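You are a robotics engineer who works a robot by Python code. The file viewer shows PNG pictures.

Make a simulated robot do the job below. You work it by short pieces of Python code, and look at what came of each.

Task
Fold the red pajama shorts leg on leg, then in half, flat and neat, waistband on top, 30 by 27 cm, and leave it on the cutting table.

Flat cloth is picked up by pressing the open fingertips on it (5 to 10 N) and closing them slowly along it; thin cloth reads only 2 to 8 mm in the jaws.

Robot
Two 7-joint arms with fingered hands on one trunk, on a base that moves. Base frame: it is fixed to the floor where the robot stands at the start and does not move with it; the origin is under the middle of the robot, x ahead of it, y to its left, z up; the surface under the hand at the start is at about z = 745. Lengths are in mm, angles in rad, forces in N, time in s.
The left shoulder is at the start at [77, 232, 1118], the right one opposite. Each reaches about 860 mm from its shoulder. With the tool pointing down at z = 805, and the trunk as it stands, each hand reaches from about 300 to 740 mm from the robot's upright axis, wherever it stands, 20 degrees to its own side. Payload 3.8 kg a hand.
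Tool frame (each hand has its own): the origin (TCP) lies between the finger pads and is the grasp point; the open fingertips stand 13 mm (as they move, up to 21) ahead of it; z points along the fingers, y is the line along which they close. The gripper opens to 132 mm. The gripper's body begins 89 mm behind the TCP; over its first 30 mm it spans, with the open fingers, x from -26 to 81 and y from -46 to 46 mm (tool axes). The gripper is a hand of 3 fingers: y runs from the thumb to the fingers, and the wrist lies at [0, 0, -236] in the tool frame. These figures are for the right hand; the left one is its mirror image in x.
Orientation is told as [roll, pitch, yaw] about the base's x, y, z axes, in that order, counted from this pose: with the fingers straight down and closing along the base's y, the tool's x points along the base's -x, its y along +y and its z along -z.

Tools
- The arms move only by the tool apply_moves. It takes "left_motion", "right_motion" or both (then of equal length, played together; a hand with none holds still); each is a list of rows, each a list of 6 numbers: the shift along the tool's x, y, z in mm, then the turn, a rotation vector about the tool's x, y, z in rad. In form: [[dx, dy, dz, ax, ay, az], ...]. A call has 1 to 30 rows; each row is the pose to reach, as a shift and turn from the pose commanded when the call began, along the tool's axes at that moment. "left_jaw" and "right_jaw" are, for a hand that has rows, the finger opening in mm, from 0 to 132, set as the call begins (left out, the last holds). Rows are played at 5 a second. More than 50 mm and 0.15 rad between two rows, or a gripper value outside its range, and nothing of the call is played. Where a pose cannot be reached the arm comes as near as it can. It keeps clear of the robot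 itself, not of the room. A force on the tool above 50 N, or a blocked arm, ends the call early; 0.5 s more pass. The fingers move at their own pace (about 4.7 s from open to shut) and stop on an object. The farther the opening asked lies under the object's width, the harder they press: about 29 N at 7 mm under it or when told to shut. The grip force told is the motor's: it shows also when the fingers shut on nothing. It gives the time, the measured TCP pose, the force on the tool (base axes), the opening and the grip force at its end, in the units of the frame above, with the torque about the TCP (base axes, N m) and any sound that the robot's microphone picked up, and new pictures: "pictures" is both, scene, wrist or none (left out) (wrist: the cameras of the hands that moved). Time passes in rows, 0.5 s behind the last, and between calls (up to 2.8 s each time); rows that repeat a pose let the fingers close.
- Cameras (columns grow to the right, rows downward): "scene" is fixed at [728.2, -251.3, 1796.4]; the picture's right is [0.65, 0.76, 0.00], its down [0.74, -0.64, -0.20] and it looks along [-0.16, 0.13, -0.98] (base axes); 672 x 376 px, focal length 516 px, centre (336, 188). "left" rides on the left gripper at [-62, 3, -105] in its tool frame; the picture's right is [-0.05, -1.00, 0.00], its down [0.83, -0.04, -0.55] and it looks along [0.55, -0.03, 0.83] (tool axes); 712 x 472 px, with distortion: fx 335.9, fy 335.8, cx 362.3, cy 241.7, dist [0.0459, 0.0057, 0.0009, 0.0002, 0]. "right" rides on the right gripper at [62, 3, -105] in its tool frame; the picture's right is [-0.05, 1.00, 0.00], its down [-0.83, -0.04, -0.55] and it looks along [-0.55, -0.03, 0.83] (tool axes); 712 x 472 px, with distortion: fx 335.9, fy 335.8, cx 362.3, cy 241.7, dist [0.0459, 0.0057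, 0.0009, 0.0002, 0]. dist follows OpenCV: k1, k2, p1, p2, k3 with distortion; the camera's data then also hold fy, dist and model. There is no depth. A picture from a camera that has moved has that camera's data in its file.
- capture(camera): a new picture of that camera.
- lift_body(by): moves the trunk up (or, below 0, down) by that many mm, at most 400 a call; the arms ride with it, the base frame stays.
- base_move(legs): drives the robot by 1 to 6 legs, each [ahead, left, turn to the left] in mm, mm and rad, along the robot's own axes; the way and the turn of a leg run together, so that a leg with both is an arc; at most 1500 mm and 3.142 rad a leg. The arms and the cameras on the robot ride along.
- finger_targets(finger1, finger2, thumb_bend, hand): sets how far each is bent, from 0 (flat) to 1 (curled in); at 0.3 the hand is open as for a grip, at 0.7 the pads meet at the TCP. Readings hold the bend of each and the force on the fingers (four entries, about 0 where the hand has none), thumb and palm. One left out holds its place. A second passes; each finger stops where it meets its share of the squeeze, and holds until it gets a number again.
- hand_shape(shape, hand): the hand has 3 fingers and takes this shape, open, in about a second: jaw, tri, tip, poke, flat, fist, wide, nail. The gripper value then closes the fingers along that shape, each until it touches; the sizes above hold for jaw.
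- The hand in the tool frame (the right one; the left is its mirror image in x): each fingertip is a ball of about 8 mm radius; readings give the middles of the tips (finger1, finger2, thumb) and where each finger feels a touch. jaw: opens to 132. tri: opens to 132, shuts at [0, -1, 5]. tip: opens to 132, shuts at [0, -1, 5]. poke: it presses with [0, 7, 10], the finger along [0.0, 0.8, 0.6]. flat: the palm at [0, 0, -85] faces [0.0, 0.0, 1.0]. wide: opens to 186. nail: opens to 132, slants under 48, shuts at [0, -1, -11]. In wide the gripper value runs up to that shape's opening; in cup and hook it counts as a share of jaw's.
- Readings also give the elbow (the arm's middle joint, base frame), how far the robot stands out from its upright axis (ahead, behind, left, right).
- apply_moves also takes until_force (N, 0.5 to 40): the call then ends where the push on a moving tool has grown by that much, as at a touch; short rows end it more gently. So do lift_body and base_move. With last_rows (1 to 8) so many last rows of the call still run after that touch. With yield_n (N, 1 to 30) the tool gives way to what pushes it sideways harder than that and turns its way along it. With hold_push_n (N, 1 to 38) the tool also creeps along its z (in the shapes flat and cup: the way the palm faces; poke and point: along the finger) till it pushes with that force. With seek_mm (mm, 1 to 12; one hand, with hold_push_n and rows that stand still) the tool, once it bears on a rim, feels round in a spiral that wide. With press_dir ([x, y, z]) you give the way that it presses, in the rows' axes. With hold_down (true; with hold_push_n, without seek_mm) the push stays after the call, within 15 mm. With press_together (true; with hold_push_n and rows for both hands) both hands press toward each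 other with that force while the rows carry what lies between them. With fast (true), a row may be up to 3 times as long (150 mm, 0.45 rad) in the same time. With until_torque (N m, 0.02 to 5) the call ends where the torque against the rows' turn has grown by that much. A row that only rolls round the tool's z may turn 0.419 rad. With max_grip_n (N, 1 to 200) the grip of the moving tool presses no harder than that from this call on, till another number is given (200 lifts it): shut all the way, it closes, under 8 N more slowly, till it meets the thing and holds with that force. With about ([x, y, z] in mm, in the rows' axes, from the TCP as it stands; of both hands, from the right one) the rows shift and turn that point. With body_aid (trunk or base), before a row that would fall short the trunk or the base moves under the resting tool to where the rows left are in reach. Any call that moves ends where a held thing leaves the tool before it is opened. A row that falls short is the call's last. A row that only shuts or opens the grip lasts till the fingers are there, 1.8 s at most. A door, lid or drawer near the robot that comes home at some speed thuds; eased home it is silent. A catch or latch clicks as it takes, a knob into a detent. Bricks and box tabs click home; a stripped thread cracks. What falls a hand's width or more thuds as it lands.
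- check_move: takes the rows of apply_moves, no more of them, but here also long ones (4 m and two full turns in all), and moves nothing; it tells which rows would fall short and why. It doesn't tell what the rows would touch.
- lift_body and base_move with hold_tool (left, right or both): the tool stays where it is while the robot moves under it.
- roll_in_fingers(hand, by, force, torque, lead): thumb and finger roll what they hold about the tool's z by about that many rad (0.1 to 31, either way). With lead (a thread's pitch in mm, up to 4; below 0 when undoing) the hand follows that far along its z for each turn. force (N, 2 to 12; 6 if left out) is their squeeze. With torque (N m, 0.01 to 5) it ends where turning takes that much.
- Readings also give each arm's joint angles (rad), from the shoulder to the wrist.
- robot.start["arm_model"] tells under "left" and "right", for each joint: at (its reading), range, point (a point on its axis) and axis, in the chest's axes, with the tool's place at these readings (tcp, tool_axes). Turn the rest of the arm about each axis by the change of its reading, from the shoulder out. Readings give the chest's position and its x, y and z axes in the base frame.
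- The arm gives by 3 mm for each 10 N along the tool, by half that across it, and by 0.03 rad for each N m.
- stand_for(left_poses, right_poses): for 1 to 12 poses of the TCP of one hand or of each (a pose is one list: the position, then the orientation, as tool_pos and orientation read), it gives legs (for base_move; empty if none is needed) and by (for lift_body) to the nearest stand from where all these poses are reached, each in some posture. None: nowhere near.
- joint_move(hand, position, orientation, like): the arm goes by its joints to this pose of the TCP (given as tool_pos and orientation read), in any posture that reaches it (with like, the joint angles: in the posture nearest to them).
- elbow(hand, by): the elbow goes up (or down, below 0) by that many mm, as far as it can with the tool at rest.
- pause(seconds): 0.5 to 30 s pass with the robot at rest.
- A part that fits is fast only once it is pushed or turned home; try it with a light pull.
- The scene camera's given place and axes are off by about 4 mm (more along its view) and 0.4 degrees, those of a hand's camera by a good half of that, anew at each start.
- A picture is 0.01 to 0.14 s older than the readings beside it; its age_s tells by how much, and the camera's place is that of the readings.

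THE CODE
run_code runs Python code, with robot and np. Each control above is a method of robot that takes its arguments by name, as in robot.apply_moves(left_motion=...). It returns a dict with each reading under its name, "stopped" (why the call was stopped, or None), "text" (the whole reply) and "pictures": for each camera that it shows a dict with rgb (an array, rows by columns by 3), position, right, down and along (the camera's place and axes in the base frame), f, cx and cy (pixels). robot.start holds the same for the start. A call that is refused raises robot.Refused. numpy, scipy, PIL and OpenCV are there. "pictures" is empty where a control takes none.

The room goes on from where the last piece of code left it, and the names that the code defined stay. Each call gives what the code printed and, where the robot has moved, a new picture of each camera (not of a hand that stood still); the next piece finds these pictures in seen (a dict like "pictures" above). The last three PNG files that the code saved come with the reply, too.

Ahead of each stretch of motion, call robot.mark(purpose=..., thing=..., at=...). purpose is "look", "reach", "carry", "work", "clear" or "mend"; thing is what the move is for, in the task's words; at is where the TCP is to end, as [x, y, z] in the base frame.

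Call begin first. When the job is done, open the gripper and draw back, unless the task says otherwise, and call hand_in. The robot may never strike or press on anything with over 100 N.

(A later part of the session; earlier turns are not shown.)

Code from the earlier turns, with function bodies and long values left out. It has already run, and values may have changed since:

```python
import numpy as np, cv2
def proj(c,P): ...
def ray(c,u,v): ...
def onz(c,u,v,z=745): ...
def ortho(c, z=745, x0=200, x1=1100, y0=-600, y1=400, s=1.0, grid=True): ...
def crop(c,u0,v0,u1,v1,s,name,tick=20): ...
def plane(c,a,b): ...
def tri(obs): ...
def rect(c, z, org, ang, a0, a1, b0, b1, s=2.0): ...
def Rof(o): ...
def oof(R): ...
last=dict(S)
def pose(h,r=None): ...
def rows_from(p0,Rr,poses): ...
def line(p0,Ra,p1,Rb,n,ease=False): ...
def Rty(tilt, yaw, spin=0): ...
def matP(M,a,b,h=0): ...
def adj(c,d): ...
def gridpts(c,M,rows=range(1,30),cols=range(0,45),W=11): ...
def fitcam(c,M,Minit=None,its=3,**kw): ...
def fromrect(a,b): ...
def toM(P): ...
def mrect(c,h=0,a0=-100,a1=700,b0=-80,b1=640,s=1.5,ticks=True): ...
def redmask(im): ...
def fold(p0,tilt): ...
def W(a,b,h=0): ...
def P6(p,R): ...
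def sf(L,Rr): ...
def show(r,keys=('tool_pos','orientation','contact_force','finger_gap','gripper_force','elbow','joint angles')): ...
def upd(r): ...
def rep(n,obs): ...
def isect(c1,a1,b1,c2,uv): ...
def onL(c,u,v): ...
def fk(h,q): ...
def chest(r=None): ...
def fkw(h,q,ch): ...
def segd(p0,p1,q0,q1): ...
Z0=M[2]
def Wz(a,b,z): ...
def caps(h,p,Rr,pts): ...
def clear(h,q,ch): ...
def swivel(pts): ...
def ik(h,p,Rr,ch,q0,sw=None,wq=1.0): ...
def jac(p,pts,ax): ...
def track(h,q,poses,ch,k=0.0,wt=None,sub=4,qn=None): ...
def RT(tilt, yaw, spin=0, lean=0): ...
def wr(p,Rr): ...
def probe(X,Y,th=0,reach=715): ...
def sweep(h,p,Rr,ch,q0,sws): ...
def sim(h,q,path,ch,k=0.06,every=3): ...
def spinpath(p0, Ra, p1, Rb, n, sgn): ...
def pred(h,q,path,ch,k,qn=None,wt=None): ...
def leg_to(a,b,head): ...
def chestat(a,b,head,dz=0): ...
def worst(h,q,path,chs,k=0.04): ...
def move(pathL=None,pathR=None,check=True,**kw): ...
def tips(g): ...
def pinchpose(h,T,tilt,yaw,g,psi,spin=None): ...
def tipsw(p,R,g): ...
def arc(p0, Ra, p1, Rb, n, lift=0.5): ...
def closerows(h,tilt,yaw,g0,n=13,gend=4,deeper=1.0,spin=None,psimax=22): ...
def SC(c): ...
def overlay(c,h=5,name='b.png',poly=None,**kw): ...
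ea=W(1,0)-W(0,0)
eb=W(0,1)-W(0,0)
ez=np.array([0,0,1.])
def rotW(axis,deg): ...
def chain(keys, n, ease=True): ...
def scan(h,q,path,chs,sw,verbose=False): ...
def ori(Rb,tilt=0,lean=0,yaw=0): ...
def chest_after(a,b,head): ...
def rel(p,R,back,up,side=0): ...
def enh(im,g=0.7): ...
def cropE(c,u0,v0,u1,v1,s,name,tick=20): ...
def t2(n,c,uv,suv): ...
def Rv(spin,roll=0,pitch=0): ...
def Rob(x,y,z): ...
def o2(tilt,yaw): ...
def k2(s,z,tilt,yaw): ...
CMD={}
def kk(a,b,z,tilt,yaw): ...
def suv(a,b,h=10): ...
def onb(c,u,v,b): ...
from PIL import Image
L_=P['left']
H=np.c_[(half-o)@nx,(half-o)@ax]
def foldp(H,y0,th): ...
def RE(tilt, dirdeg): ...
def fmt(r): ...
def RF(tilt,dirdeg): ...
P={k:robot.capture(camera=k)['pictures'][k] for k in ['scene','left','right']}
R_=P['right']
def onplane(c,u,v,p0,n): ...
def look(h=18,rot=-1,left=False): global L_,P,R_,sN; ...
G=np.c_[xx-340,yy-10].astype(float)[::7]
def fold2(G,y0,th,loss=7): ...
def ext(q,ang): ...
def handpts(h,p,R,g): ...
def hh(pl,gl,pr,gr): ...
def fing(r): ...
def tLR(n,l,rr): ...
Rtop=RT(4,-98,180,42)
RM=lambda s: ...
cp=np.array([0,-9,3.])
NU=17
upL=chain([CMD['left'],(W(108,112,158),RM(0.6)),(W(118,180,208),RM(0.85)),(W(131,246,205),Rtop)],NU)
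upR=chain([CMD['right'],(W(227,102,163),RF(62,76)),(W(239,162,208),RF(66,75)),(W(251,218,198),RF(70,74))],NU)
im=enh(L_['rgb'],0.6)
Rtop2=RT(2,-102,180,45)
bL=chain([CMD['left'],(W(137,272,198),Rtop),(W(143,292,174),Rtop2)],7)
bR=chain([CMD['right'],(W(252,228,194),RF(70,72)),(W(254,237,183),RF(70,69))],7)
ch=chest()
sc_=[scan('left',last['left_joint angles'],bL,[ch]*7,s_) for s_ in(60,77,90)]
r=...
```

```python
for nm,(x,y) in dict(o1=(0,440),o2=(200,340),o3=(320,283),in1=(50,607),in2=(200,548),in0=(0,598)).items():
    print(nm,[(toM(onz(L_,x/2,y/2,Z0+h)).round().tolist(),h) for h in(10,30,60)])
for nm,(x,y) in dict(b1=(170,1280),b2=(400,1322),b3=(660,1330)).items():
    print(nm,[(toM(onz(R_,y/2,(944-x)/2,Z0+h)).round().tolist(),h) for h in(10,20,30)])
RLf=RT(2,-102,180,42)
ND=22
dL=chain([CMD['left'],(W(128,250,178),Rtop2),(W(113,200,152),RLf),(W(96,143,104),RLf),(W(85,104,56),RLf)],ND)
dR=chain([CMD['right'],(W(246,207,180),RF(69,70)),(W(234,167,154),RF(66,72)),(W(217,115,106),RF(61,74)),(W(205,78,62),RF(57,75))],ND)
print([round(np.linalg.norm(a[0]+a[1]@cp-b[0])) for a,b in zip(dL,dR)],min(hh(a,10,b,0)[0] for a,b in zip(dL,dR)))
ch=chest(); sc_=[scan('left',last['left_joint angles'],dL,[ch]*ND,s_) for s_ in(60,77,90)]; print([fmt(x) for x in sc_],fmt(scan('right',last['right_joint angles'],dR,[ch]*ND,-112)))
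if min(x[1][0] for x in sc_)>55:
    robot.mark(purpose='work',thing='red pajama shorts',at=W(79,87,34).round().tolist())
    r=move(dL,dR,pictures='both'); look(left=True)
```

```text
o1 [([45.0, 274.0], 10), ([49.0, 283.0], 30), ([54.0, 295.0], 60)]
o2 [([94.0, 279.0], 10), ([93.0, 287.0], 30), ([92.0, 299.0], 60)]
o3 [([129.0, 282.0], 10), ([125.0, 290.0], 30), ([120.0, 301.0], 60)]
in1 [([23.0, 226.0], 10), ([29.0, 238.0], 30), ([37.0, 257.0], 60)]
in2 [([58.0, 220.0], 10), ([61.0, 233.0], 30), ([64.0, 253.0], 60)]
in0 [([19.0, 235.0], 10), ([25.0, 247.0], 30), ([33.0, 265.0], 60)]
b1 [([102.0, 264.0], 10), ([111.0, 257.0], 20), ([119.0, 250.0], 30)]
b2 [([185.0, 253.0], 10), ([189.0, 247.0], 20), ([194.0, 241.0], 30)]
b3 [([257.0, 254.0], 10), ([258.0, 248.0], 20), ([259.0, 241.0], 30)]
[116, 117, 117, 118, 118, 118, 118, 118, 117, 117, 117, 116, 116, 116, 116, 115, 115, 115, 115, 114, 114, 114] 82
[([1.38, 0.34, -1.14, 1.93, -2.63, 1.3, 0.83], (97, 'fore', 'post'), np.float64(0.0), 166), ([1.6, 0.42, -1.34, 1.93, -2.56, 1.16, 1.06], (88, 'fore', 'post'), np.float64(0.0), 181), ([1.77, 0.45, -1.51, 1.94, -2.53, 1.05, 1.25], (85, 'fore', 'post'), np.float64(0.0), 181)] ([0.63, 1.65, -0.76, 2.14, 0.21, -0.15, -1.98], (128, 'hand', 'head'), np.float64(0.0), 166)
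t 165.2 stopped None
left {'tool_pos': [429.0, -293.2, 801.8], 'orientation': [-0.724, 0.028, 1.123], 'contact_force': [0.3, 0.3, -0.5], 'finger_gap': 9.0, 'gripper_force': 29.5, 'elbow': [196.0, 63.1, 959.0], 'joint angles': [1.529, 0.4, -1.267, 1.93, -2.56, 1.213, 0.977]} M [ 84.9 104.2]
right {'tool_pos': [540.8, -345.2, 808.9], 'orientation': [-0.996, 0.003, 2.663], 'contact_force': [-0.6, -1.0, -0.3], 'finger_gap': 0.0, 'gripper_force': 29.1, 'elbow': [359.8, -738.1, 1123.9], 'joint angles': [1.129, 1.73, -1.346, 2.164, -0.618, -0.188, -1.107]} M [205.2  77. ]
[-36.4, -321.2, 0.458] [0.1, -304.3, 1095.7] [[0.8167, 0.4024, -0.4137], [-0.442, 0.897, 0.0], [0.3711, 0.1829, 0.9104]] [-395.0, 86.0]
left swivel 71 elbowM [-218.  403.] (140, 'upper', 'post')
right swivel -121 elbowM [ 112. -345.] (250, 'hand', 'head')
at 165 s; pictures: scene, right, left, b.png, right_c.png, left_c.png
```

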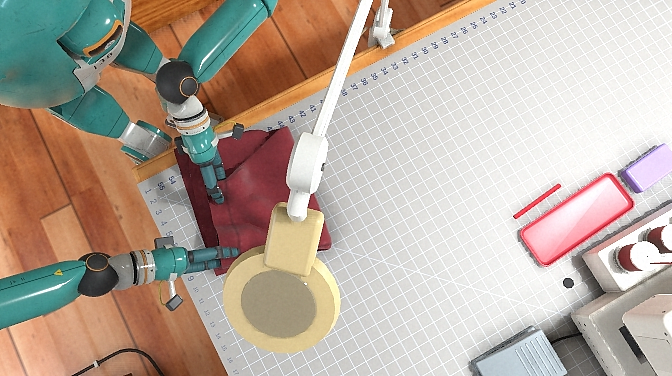

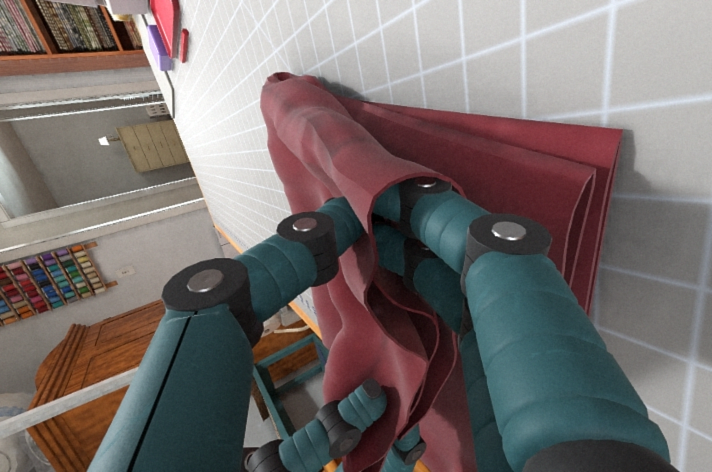

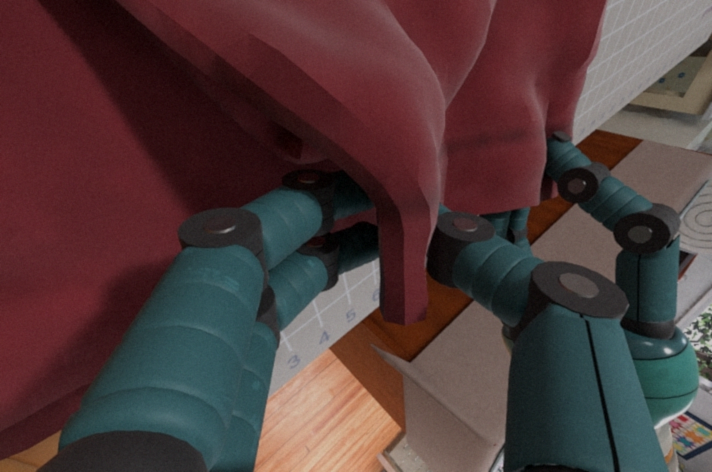

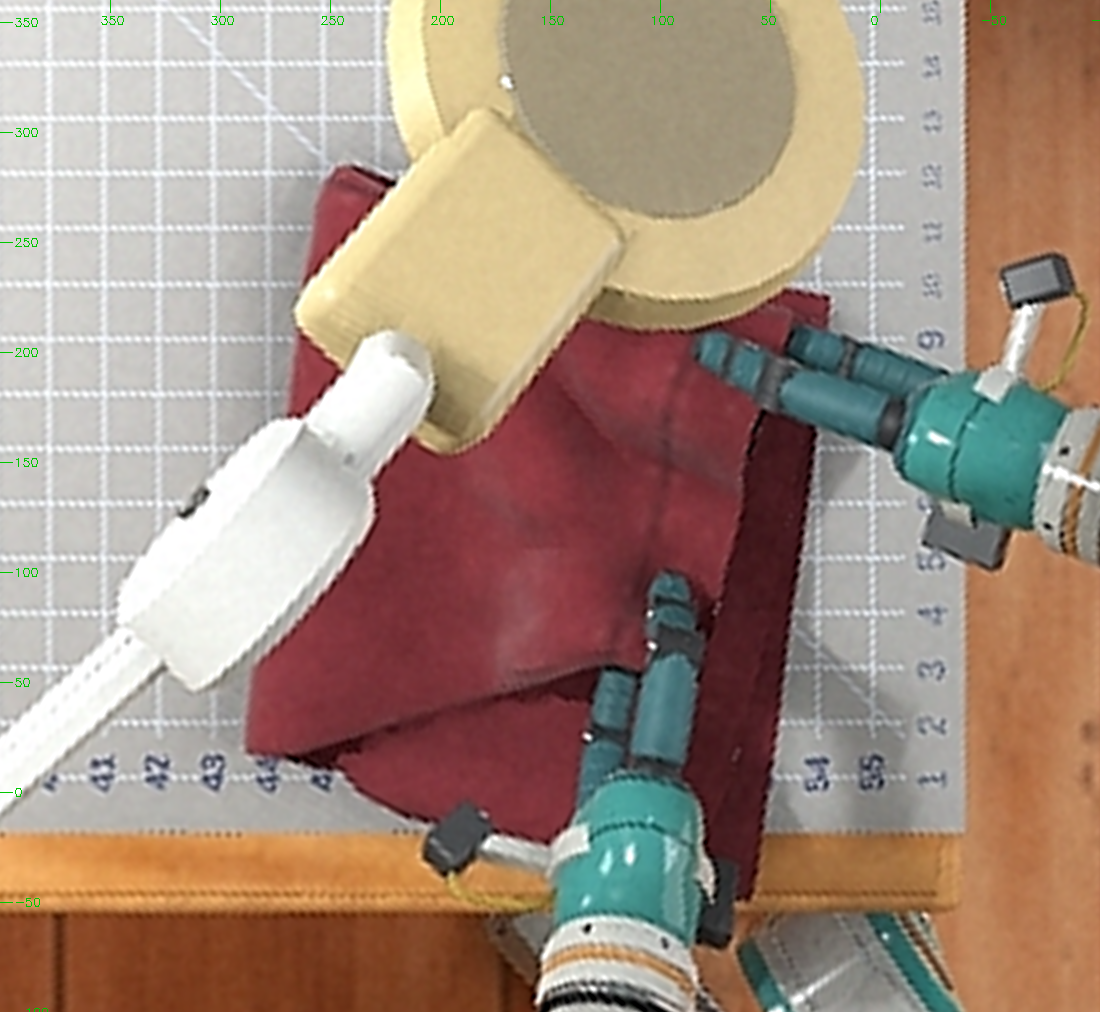

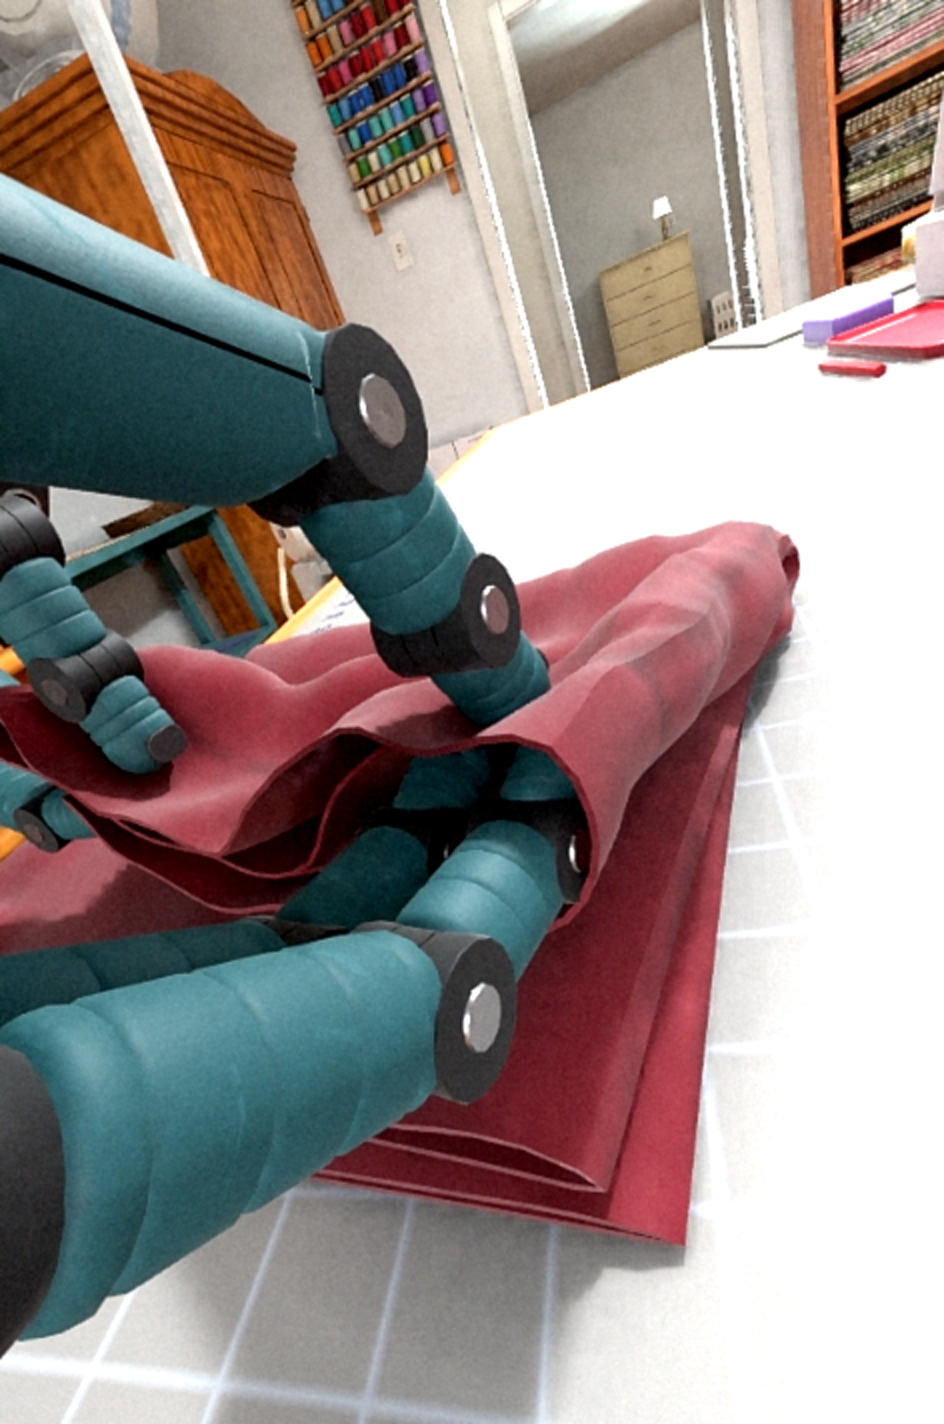

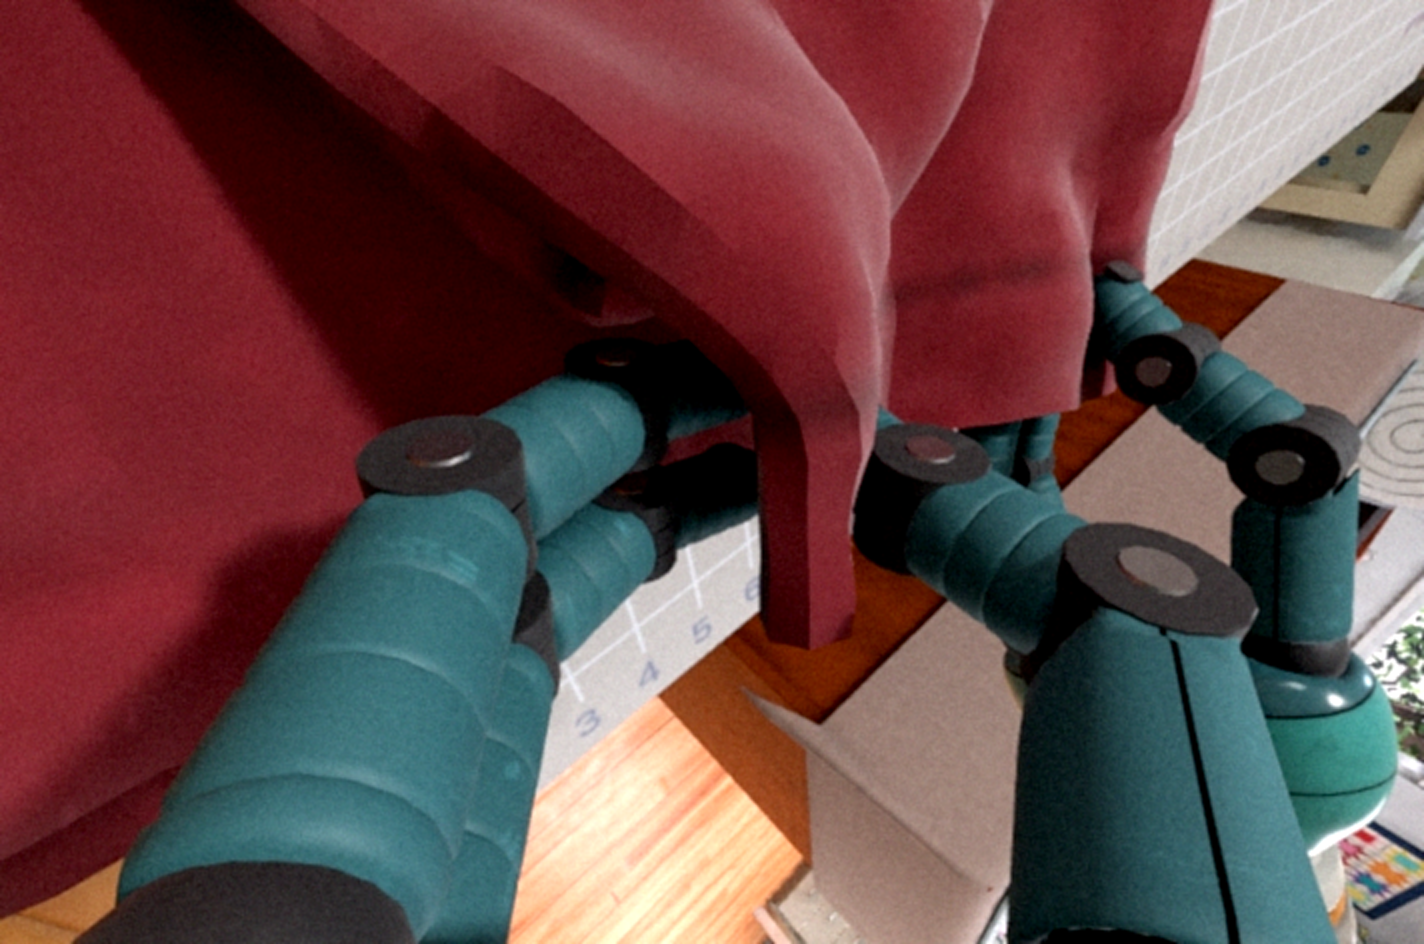

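```python
src=np.array([(-315,0),(-33,0),(0,240),(-281,232),(-300,169)],float); dst=np.array([(-49,59),(223,22),(282,252),(17,283),(-20,215)],float)
A_=np.c_[src,np.ones(len(src))]; Aff=np.linalg.lstsq(A_,dst,rcond=None)[0]; print(Aff.round(3),(A_@Aff-dst).round())
# rigid version for the flap
cs,cd=src.mean(0),dst.mean(0); U,S_,Vt=np.linalg.svd((src-cs).T@(dst-cd)); Rg2=U@Vt; print('frame tilt',np.degrees(np.arctan2(Rg2[1,0],Rg2[1,1])))
toMat=lambda q:(np.asarray(q,float)-cs)@Rg2+cd
Hd=np.concatenate([np.linspace(H[i],H[(i+1)%len(H)],25) for i in range(len(H))])
def final(nb,fb,loss=11):
    p0=np.array([18.,nb]); p1=np.array([280.,fb]); u=(p1-p0)/np.linalg.norm(p1-p0); n=np.array([-u[1],u[0]])
    def f(q):
        q=np.atleast_2d(q); m=toMat(q); base=np.c_[q,np.ones(len(q))]@Aff; d=(m-p0)@n-loss
        out=np.where((d>0)[:,None],m-2*d[:,None]*n,base); dd=(out-p0)@n; return out-np.maximum(dd,0)[:,None]*n
    o=f(Hd); rc=cv2.minAreaRect(o.astype(np.float32)); g=f(G); w,v=np.linalg.eigh(np.cov(g.T))
    return np.round(np.degrees(np.arctan2(u[1],u[0])),1),np.round(sorted(rc[1])[::-1]),np.ptp(g@v,axis=0).round()[::-1],f([(0,479),(-197,478),(-20,449),(-155,459)]).round().tolist()
print('S1 check',final(262,212))
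for nb in(288,280):
    for fb in(250,240,232,225,218,210): print(nb,fb,*final(nb,fb))
```

```text
[[ 9.63000e-01 -1.25000e-01]
 [ 1.23000e-01  9.75000e-01]
 [ 2.53787e+02  1.80880e+01]] [[-1. -2.]
 [-1.  0.]
 [ 1. -0.]
 [-5. -4.]
 [ 6.  5.]]
frame tilt 7.286646244371161
S1 check (np.float64(-10.8), array([289., 259.]), array([318., 287.]), [[218.0, -40.0], [28.0, 10.0], [206.0, -6.0], [73.0, 18.0]])
288 250 -8.3 [306. 239.] [336. 265.] [[253.0, 30.0], [58.0, 62.0], [238.0, 63.0], [103.0, 74.0]]
288 240 -10.4 [296. 241.] [316. 253.] [[232.0, 13.0], [41.0, 60.0], [219.0, 47.0], [86.0, 69.0]]
288 232 -12.1 [289. 241.] [302. 252.] [[215.0, 1.0], [27.0, 59.0], [204.0, 36.0], [72.0, 65.0]]
288 225 -13.5 [287. 246.] [291. 252.] [[199.0, -8.0], [14.0, 59.0], [191.0, 27.0], [60.0, 63.0]]
288 218 -15.0 [283. 252.] [288. 256.] [[184.0, -17.0], [2.0, 60.0], [177.0, 19.0], [48.0, 61.0]]
288 210 -16.6 [284. 258.] [287. 265.] [[166.0, -25.0], [-11.0, 61.0], [161.0, 10.0], [35.0, 60.0]]
280 250 -6.5 [317. 233.] [329. 249.] [[266.0, 29.0], [71.0, 49.0], [250.0, 60.0], [114.0, 64.0]]
280 240 -8.7 [304. 232.] [309. 238.] [[246.0, 11.0], [52.0, 46.0], [232.0, 44.0], [97.0, 58.0]]
280 232 -10.4 [291. 239.] [294. 239.] [[229.0, -2.0], [38.0, 45.0], [217.0, 32.0], [83.0, 53.0]]
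280 225 -11.9 [287. 246.] [288. 246.] [[214.0, -12.0], [25.0, 44.0], [203.0, 22.0], [71.0, 51.0]]
280 218 -13.3 [283. 253.] [285. 253.] [[198.0, -22.0], [13.0, 44.0], [189.0, 13.0], [58.0, 48.0]]
280 210 -15.0 [284. 260.] [286. 260.] [[180.0, -32.0], [-2.0, 45.0], [173.0, 4.0], [45.0, 46.0]]
at 165 s; pictures: none, as the robot has not moved
```

```python
RLe=RT(2,-111,180,36)
eL=chain([CMD['left'],(W(70,82,48),RT(2,-107,180,39)),(W(56,63,38),RLe)],10)
eR=chain([CMD['right'],(W(193,51,52),RF(55,71)),(W(181,28,41),RF(53,68))],10)
print([round(np.linalg.norm(a[0]+a[1]@cp-b[0])) for a,b in zip(eL,eR)],min(hh(a,10,b,0)[0] for a,b in zip(eL,eR)))
print(fmt(scan('left',last['left_joint angles'],eL,[chest()]*10,71)),fmt(scan('right',last['right_joint angles'],eR,[chest()]*10,-118)))
robot.mark(purpose='work',thing='red pajama shorts',at=eL[-1][0].round().tolist())
r=move(eL,eR,pictures='both'); look(left=True)
```

```text
[115, 115, 116, 117, 118, 119, 119, 120, 120, 121] 79
([1.54, 0.34, -1.3, 1.92, -2.45, 1.22, 0.86], (141, 'upper', 'post'), np.float64(0.0), 174) ([0.29, 1.71, -0.54, 2.27, -0.11, -0.31, -1.64], (252, 'hand', 'head'), np.float64(0.0), 1000000000)
t 167.7 stopped None
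left {'tool_pos': [391.4, -327.3, 783.8], 'orientation': [-0.621, 0.03, 0.962], 'contact_force': [0.8, 0.2, -0.6], 'finger_gap': 8.8, 'gripper_force': 28.7, 'elbow': [206.9, 45.0, 964.9], 'joint angles': [1.567, 0.347, -1.319, 1.918, -2.429, 1.204, 0.876]} M [55.4 62.9]
right {'tool_pos': [506.4, -389.3, 787.6], 'orientation': [-0.925, -0.004, 2.547], 'contact_force': [-0.9, -0.9, -0.4], 'finger_gap': 0.0, 'gripper_force': 29.3, 'elbow': [342.9, -750.1, 1140.2], 'joint angles': [1.065, 1.813, -1.424, 2.3, -0.555, -0.353, -1.152]} M [180.9  26.6]
[-36.4, -321.2, 0.458] [0.0, -304.3, 1095.8] [[0.8167, 0.4024, -0.4136], [-0.442, 0.897, 0.0], [0.371, 0.1828, 0.9105]] [-395.0, 86.0]
left swivel 73 elbowM [-204.  388.] (139, 'upper', 'post')
right swivel -128 elbowM [  98. -361.] (293, 'hand', 'head')
at 168 s; pictures: scene, right, left, b.png, right_c.png, left_c.png
```

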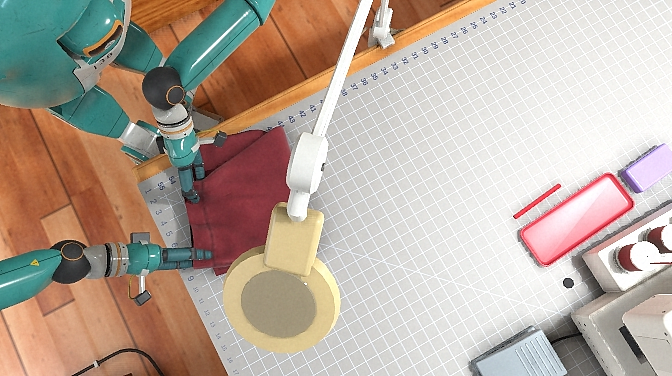

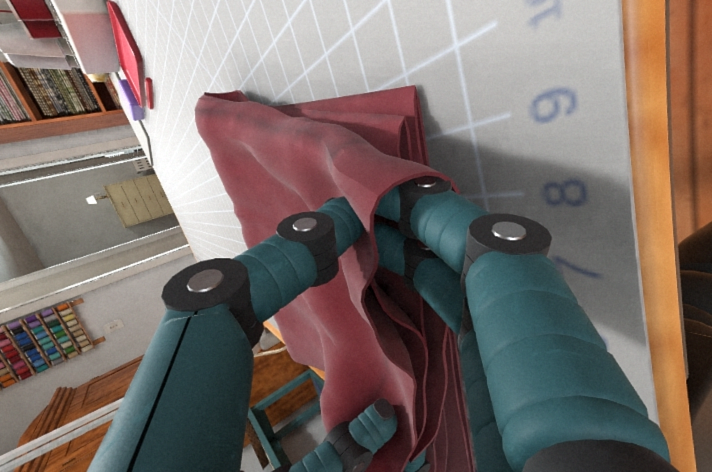

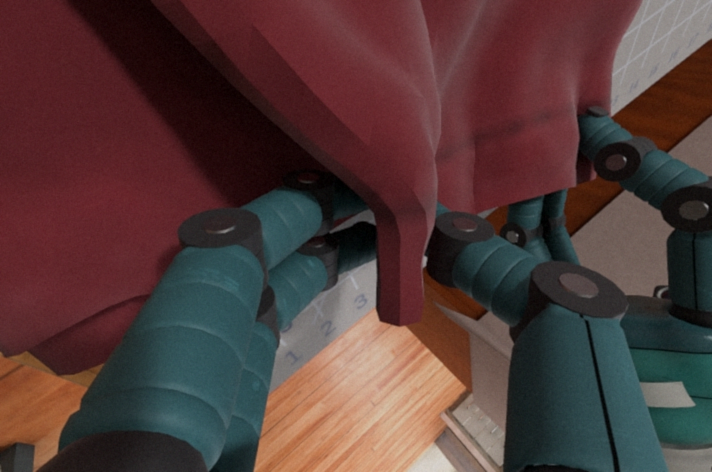

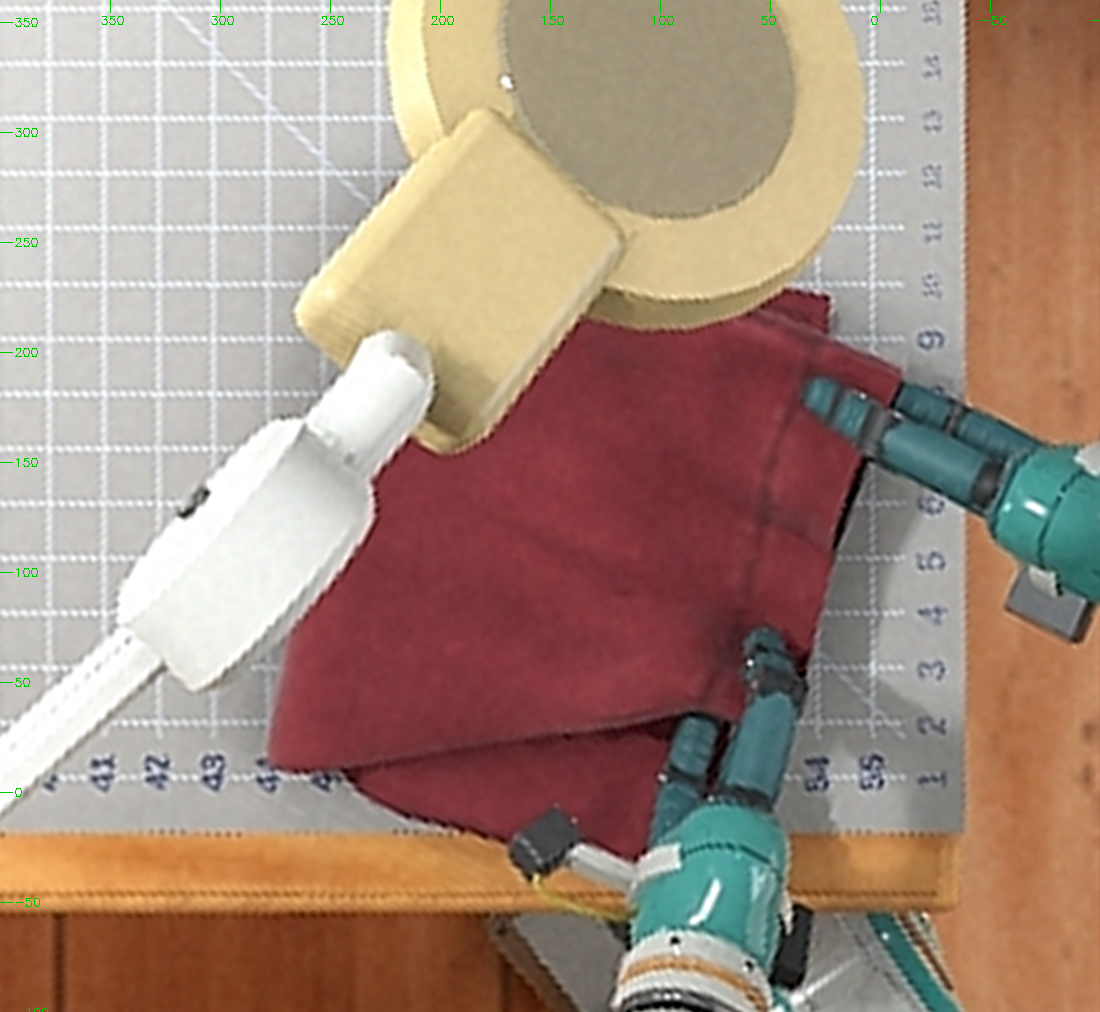

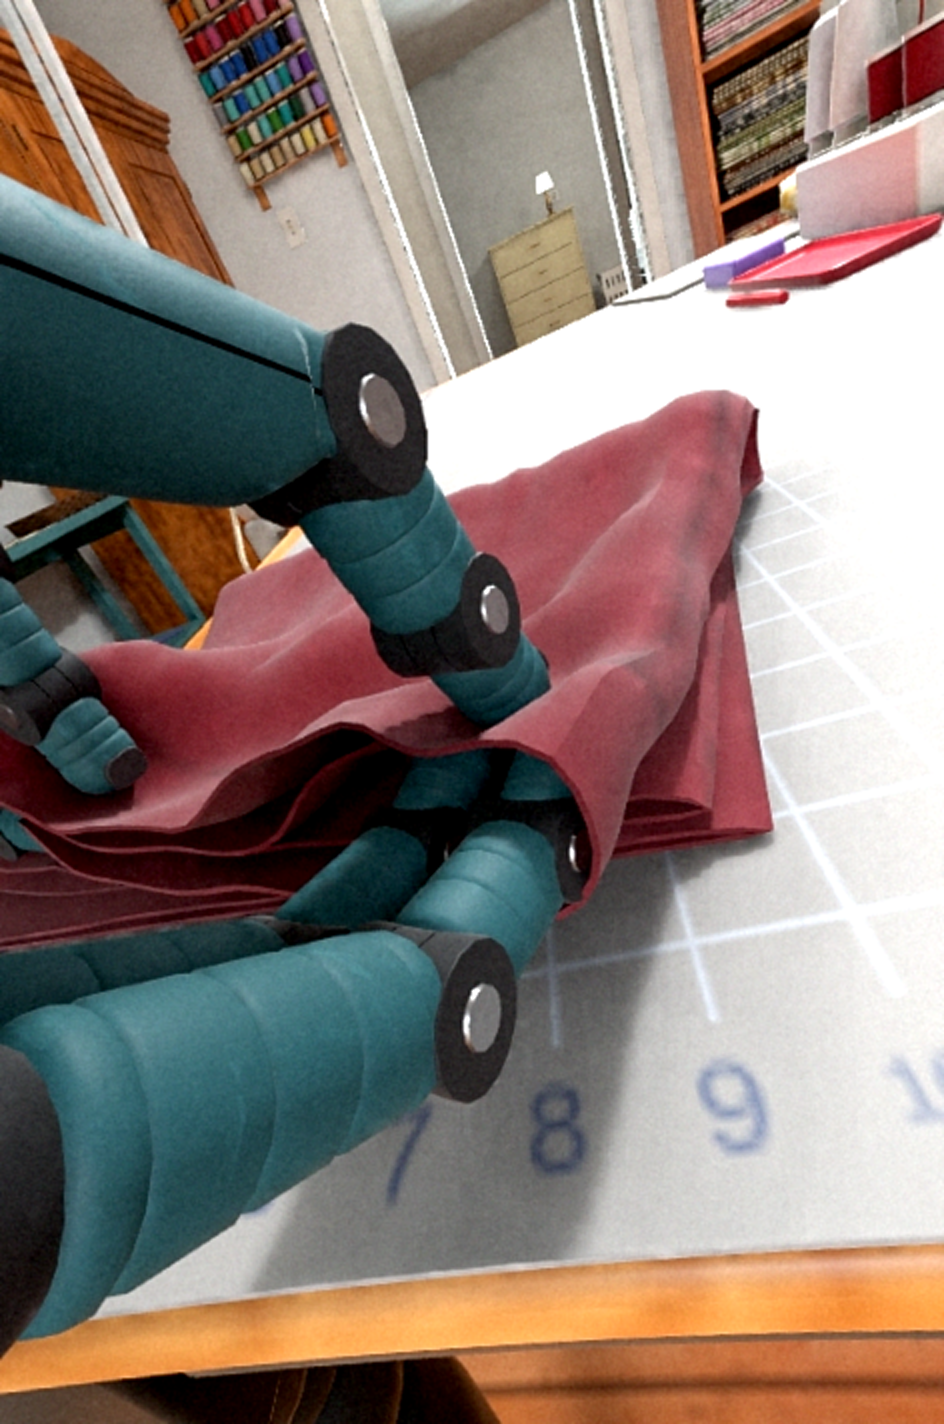

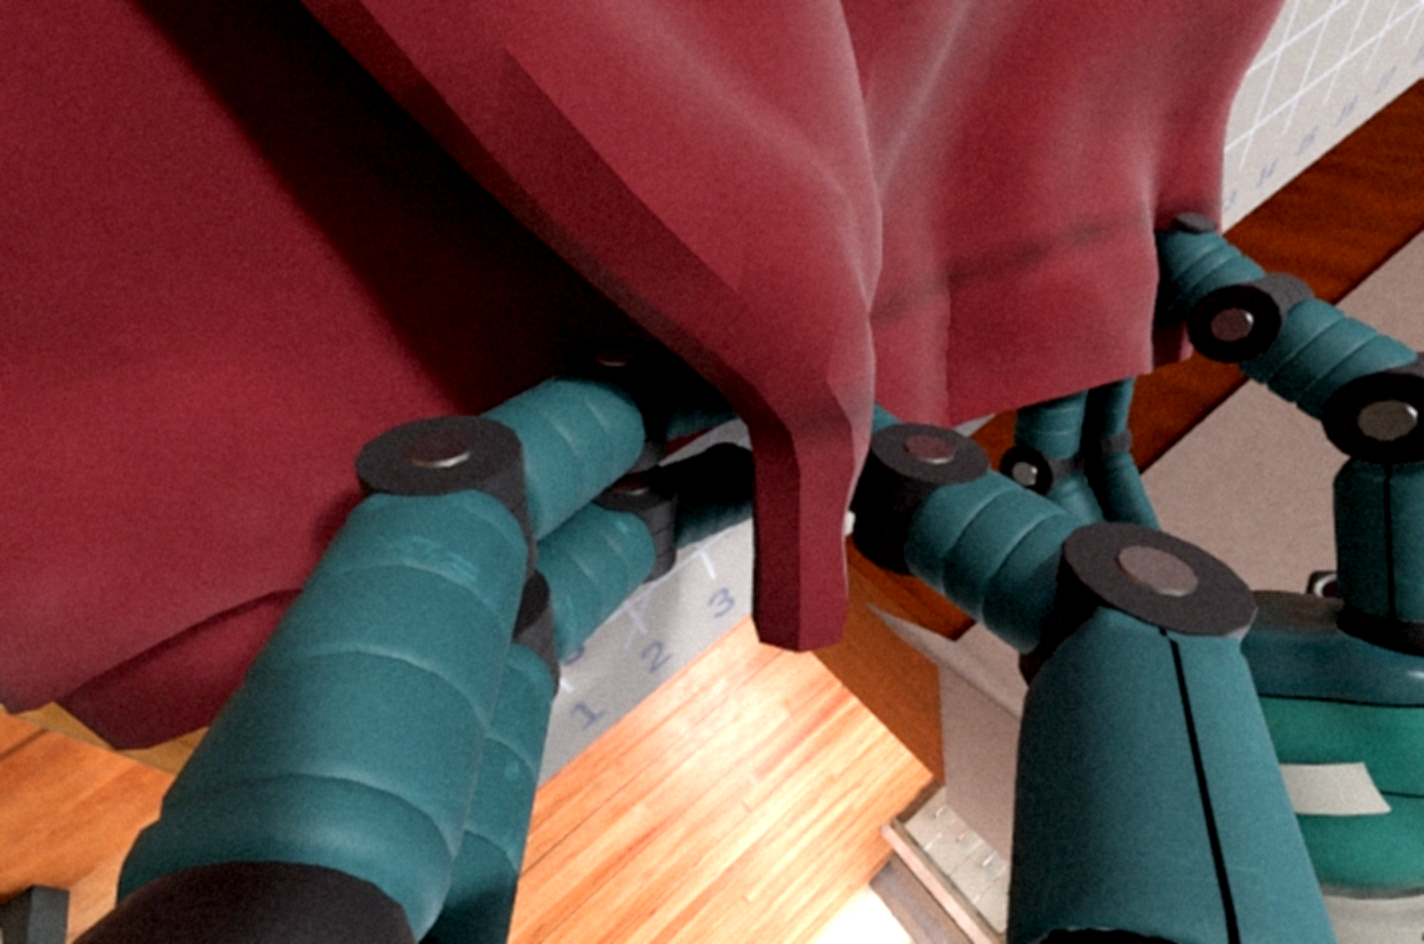

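```python
eL=line(*CMD['left'],W(52,62,36),RT(2,-112,180,36),4,True); eR=line(*CMD['right'],W(175,17,38),RF(52,67),4,True)
print([round(np.linalg.norm(a[0]+a[1]@cp-b[0])) for a,b in zip(eL,eR)])
pl,Rl=eL[-1]; pr,Rr_=eR[-1]
dl=-(np.cos(np.radians(22))*ea-np.sin(np.radians(22))*eb); dr=-(np.cos(np.radians(67))*ea+np.sin(np.radians(67))*eb)
wL=[(pl,Rl)]*4+chain([(pl,Rl),(pl+dl*22+ez*9,Rl),(pl+dl*48+ez*30,Rl),(W(5,110,125),RT(4,-104,180,30))],12)
wR=[(pr,Rr_)]*4+chain([(pr,Rr_),(pr+dr*20+ez*2,Rr_),(pr+dr*48+ez*9,Rr_),(W(150,-55,75),RF(55,68))],12)
for p,R in [wR[3],wR[6],wR[9]]: print([ (toM(x).round().tolist(),round(x[2]-Z0)) for x in [p+R@np.array(v) for v in([12,19,5],[-12,19,5],[0,36,-17],[0,56,-44],[0,-19,4])]])
for p,R in [wL[3],wL[6],wL[9]]: print([ (toM(x).round().tolist(),round(x[2]-Z0)) for x in [p+R@np.array(v) for v in([12,22,5],[-12,22,5],[0,38,-17],[0,57,-44],[0,-23,4])]])
print(fmt(scan('left',last['left_joint angles'],eL+wL,[chest()]*20,73)),fmt(scan('right',last['right_joint angles'],eR+wR,[chest()]*20,-125)))
print(robot.check_move(left_motion=rows_from(*CMD['left'],eL+wL),right_motion=rows_from(*CMD['right'],eR+wR))['text'])
```

```text
[121, 121, 122, 122]
[([183.0, 5.0], 20), ([161.0, 15.0], 20), ([161.0, -16.0], 20), ([148.0, -47.0], 21), ([181.0, 31.0], 51)]
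[([176.0, -12.0], 22), ([154.0, -2.0], 22), ([154.0, -33.0], 22), ([141.0, -64.0], 23), ([174.0, 14.0], 52)]
[([166.0, -35.0], 27), ([143.0, -26.0], 27), ([144.0, -56.0], 28), ([130.0, -87.0], 28), ([163.0, -10.0], 58)]
[([33.0, 56.0], 19), ([43.0, 78.0], 19), ([14.0, 78.0], 27), ([-14.0, 90.0], 38), ([71.0, 54.0], 46)]
[([12.0, 65.0], 29), ([21.0, 87.0], 29), ([-7.0, 87.0], 37), ([-36.0, 99.0], 48), ([49.0, 63.0], 56)]
[([-12.0, 76.0], 53), ([-2.0, 98.0], 52), ([-31.0, 97.0], 61), ([-59.0, 110.0], 72), ([27.0, 74.0], 79)]
([1.65, 0.49, -1.12, 2.16, -2.17, 1.48, 1.0], (123, 'upper', 'post'), np.float64(0.0), 174) ([-0.97, 1.6, 0.6, 2.34, -0.85, -0.15, -1.02], (295, 'hand', 'head'), np.float64(0.0), 1000000000)
every row is in reach
left fingertips at the last pose, as now bent (base frame): [[359.0, -260.0, 867.0], [349.0, -282.0, 869.0], [370.0, -279.0, 879.0]]
right fingertips at the last pose, as now bent (base frame): [[470.0, -469.0, 814.0], [449.0, -456.0, 813.0], [463.0, -457.0, 824.0]]
at 168 s; pictures: scene
```

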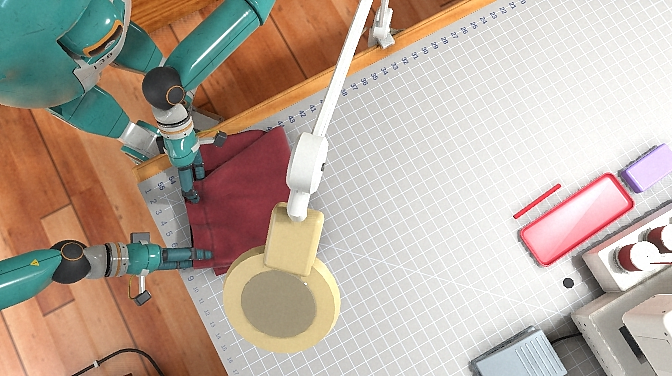

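```python
r=move(eL,eR)
up3=ez*4
wL=[(pl+up3*min(i/3,1),Rl) for i in range(1,5)]+chain([(pl+up3,Rl),(pl+dl*22+ez*7,Rl),(pl+dl*50+ez*20,Rl),(W(-5,115,125),RT(4,-104,180,30))],13)
wR=[(pr+ez*min(i/3,1),Rr_) for i in range(1,5)]+chain([(pr+ez,Rr_),(pr+dr*20+ez*2,Rr_),(pr+dr*48+ez*9,Rr_),(W(150,-55,75),RF(55,68))],13)
robot.mark(purpose='clear',thing='red pajama shorts',at=wL[-1][0].round().tolist())
r=move(wL,wR,left_jaw=26,right_jaw=22,pictures='both'); look(left=True)
```

```text
t 168.9 stopped None
left {'tool_pos': [387.9, -327.3, 781.7], 'orientation': [-0.621, 0.032, 0.949], 'contact_force': [0.4, -0.1, -0.4], 'finger_gap': 8.8, 'gripper_force': 29.4, 'elbow': [205.0, 47.1, 963.3], 'joint angles': [1.562, 0.353, -1.323, 1.927, -2.429, 1.197, 0.867]} M [52.  62.1]
right {'tool_pos': [498.1, -398.1, 785.0], 'orientation': [-0.911, 0.0, 2.526], 'contact_force': [-1.1, -0.4, -0.4], 'finger_gap': 0.0, 'gripper_force': 28.7, 'elbow': [339.0, -752.9, 1144.1], 'joint angles': [1.045, 1.831, -1.435, 2.33, -0.552, -0.384, -1.157]} M [174.7  16.3]
[-36.4, -321.2, 0.458] [0.1, -304.3, 1095.7] [[0.8167, 0.4024, -0.4137], [-0.442, 0.897, 0.0], [0.3711, 0.1828, 0.9104]] [-395.0, 86.0]
left swivel 73 elbowM [-206.  389.] (139, 'upper', 'post')
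right swivel -130 elbowM [  94. -364.] (303, 'hand', 'head')
t 172.8 stopped None
left {'tool_pos': [343.8, -263.0, 871.4], 'orientation': [-0.518, 0.061, 1.07], 'contact_force': [-0.1, 0.1, -0.4], 'finger_gap': 27.5, 'gripper_force': 0.1, 'elbow': [202.8, 94.0, 1018.0], 'joint angles': [1.672, 0.527, -1.136, 2.199, -2.145, 1.457, 1.014]} M [ -4.8 115.6]
right {'tool_pos': [458.2, -463.8, 821.5], 'orientation': [-0.96, -0.002, 2.545], 'contact_force': [-0.5, -1.2, -0.1], 'finger_gap': 22.1, 'gripper_force': 0.0, 'elbow': [287.1, -762.9, 1213.9], 'joint angles': [0.915, 2.108, -1.513, 2.421, -1.374, -0.45, -0.429]} M [149.6 -56.4]
[-36.4, -321.2, 0.458] [0.3, -304.2, 1095.2] [[0.8162, 0.4022, -0.4148], [-0.442, 0.897, 0.0], [0.372, 0.1833, 0.9099]] [-395.0, 86.0]
left swivel 75 elbowM [-218.  435.] (123, 'upper', 'post')
right swivel -147 elbowM [  46. -385.] (320, 'fingers', 'head')
at 173 s; pictures: scene, right, left, b.png, right_c.png, left_c.png
```

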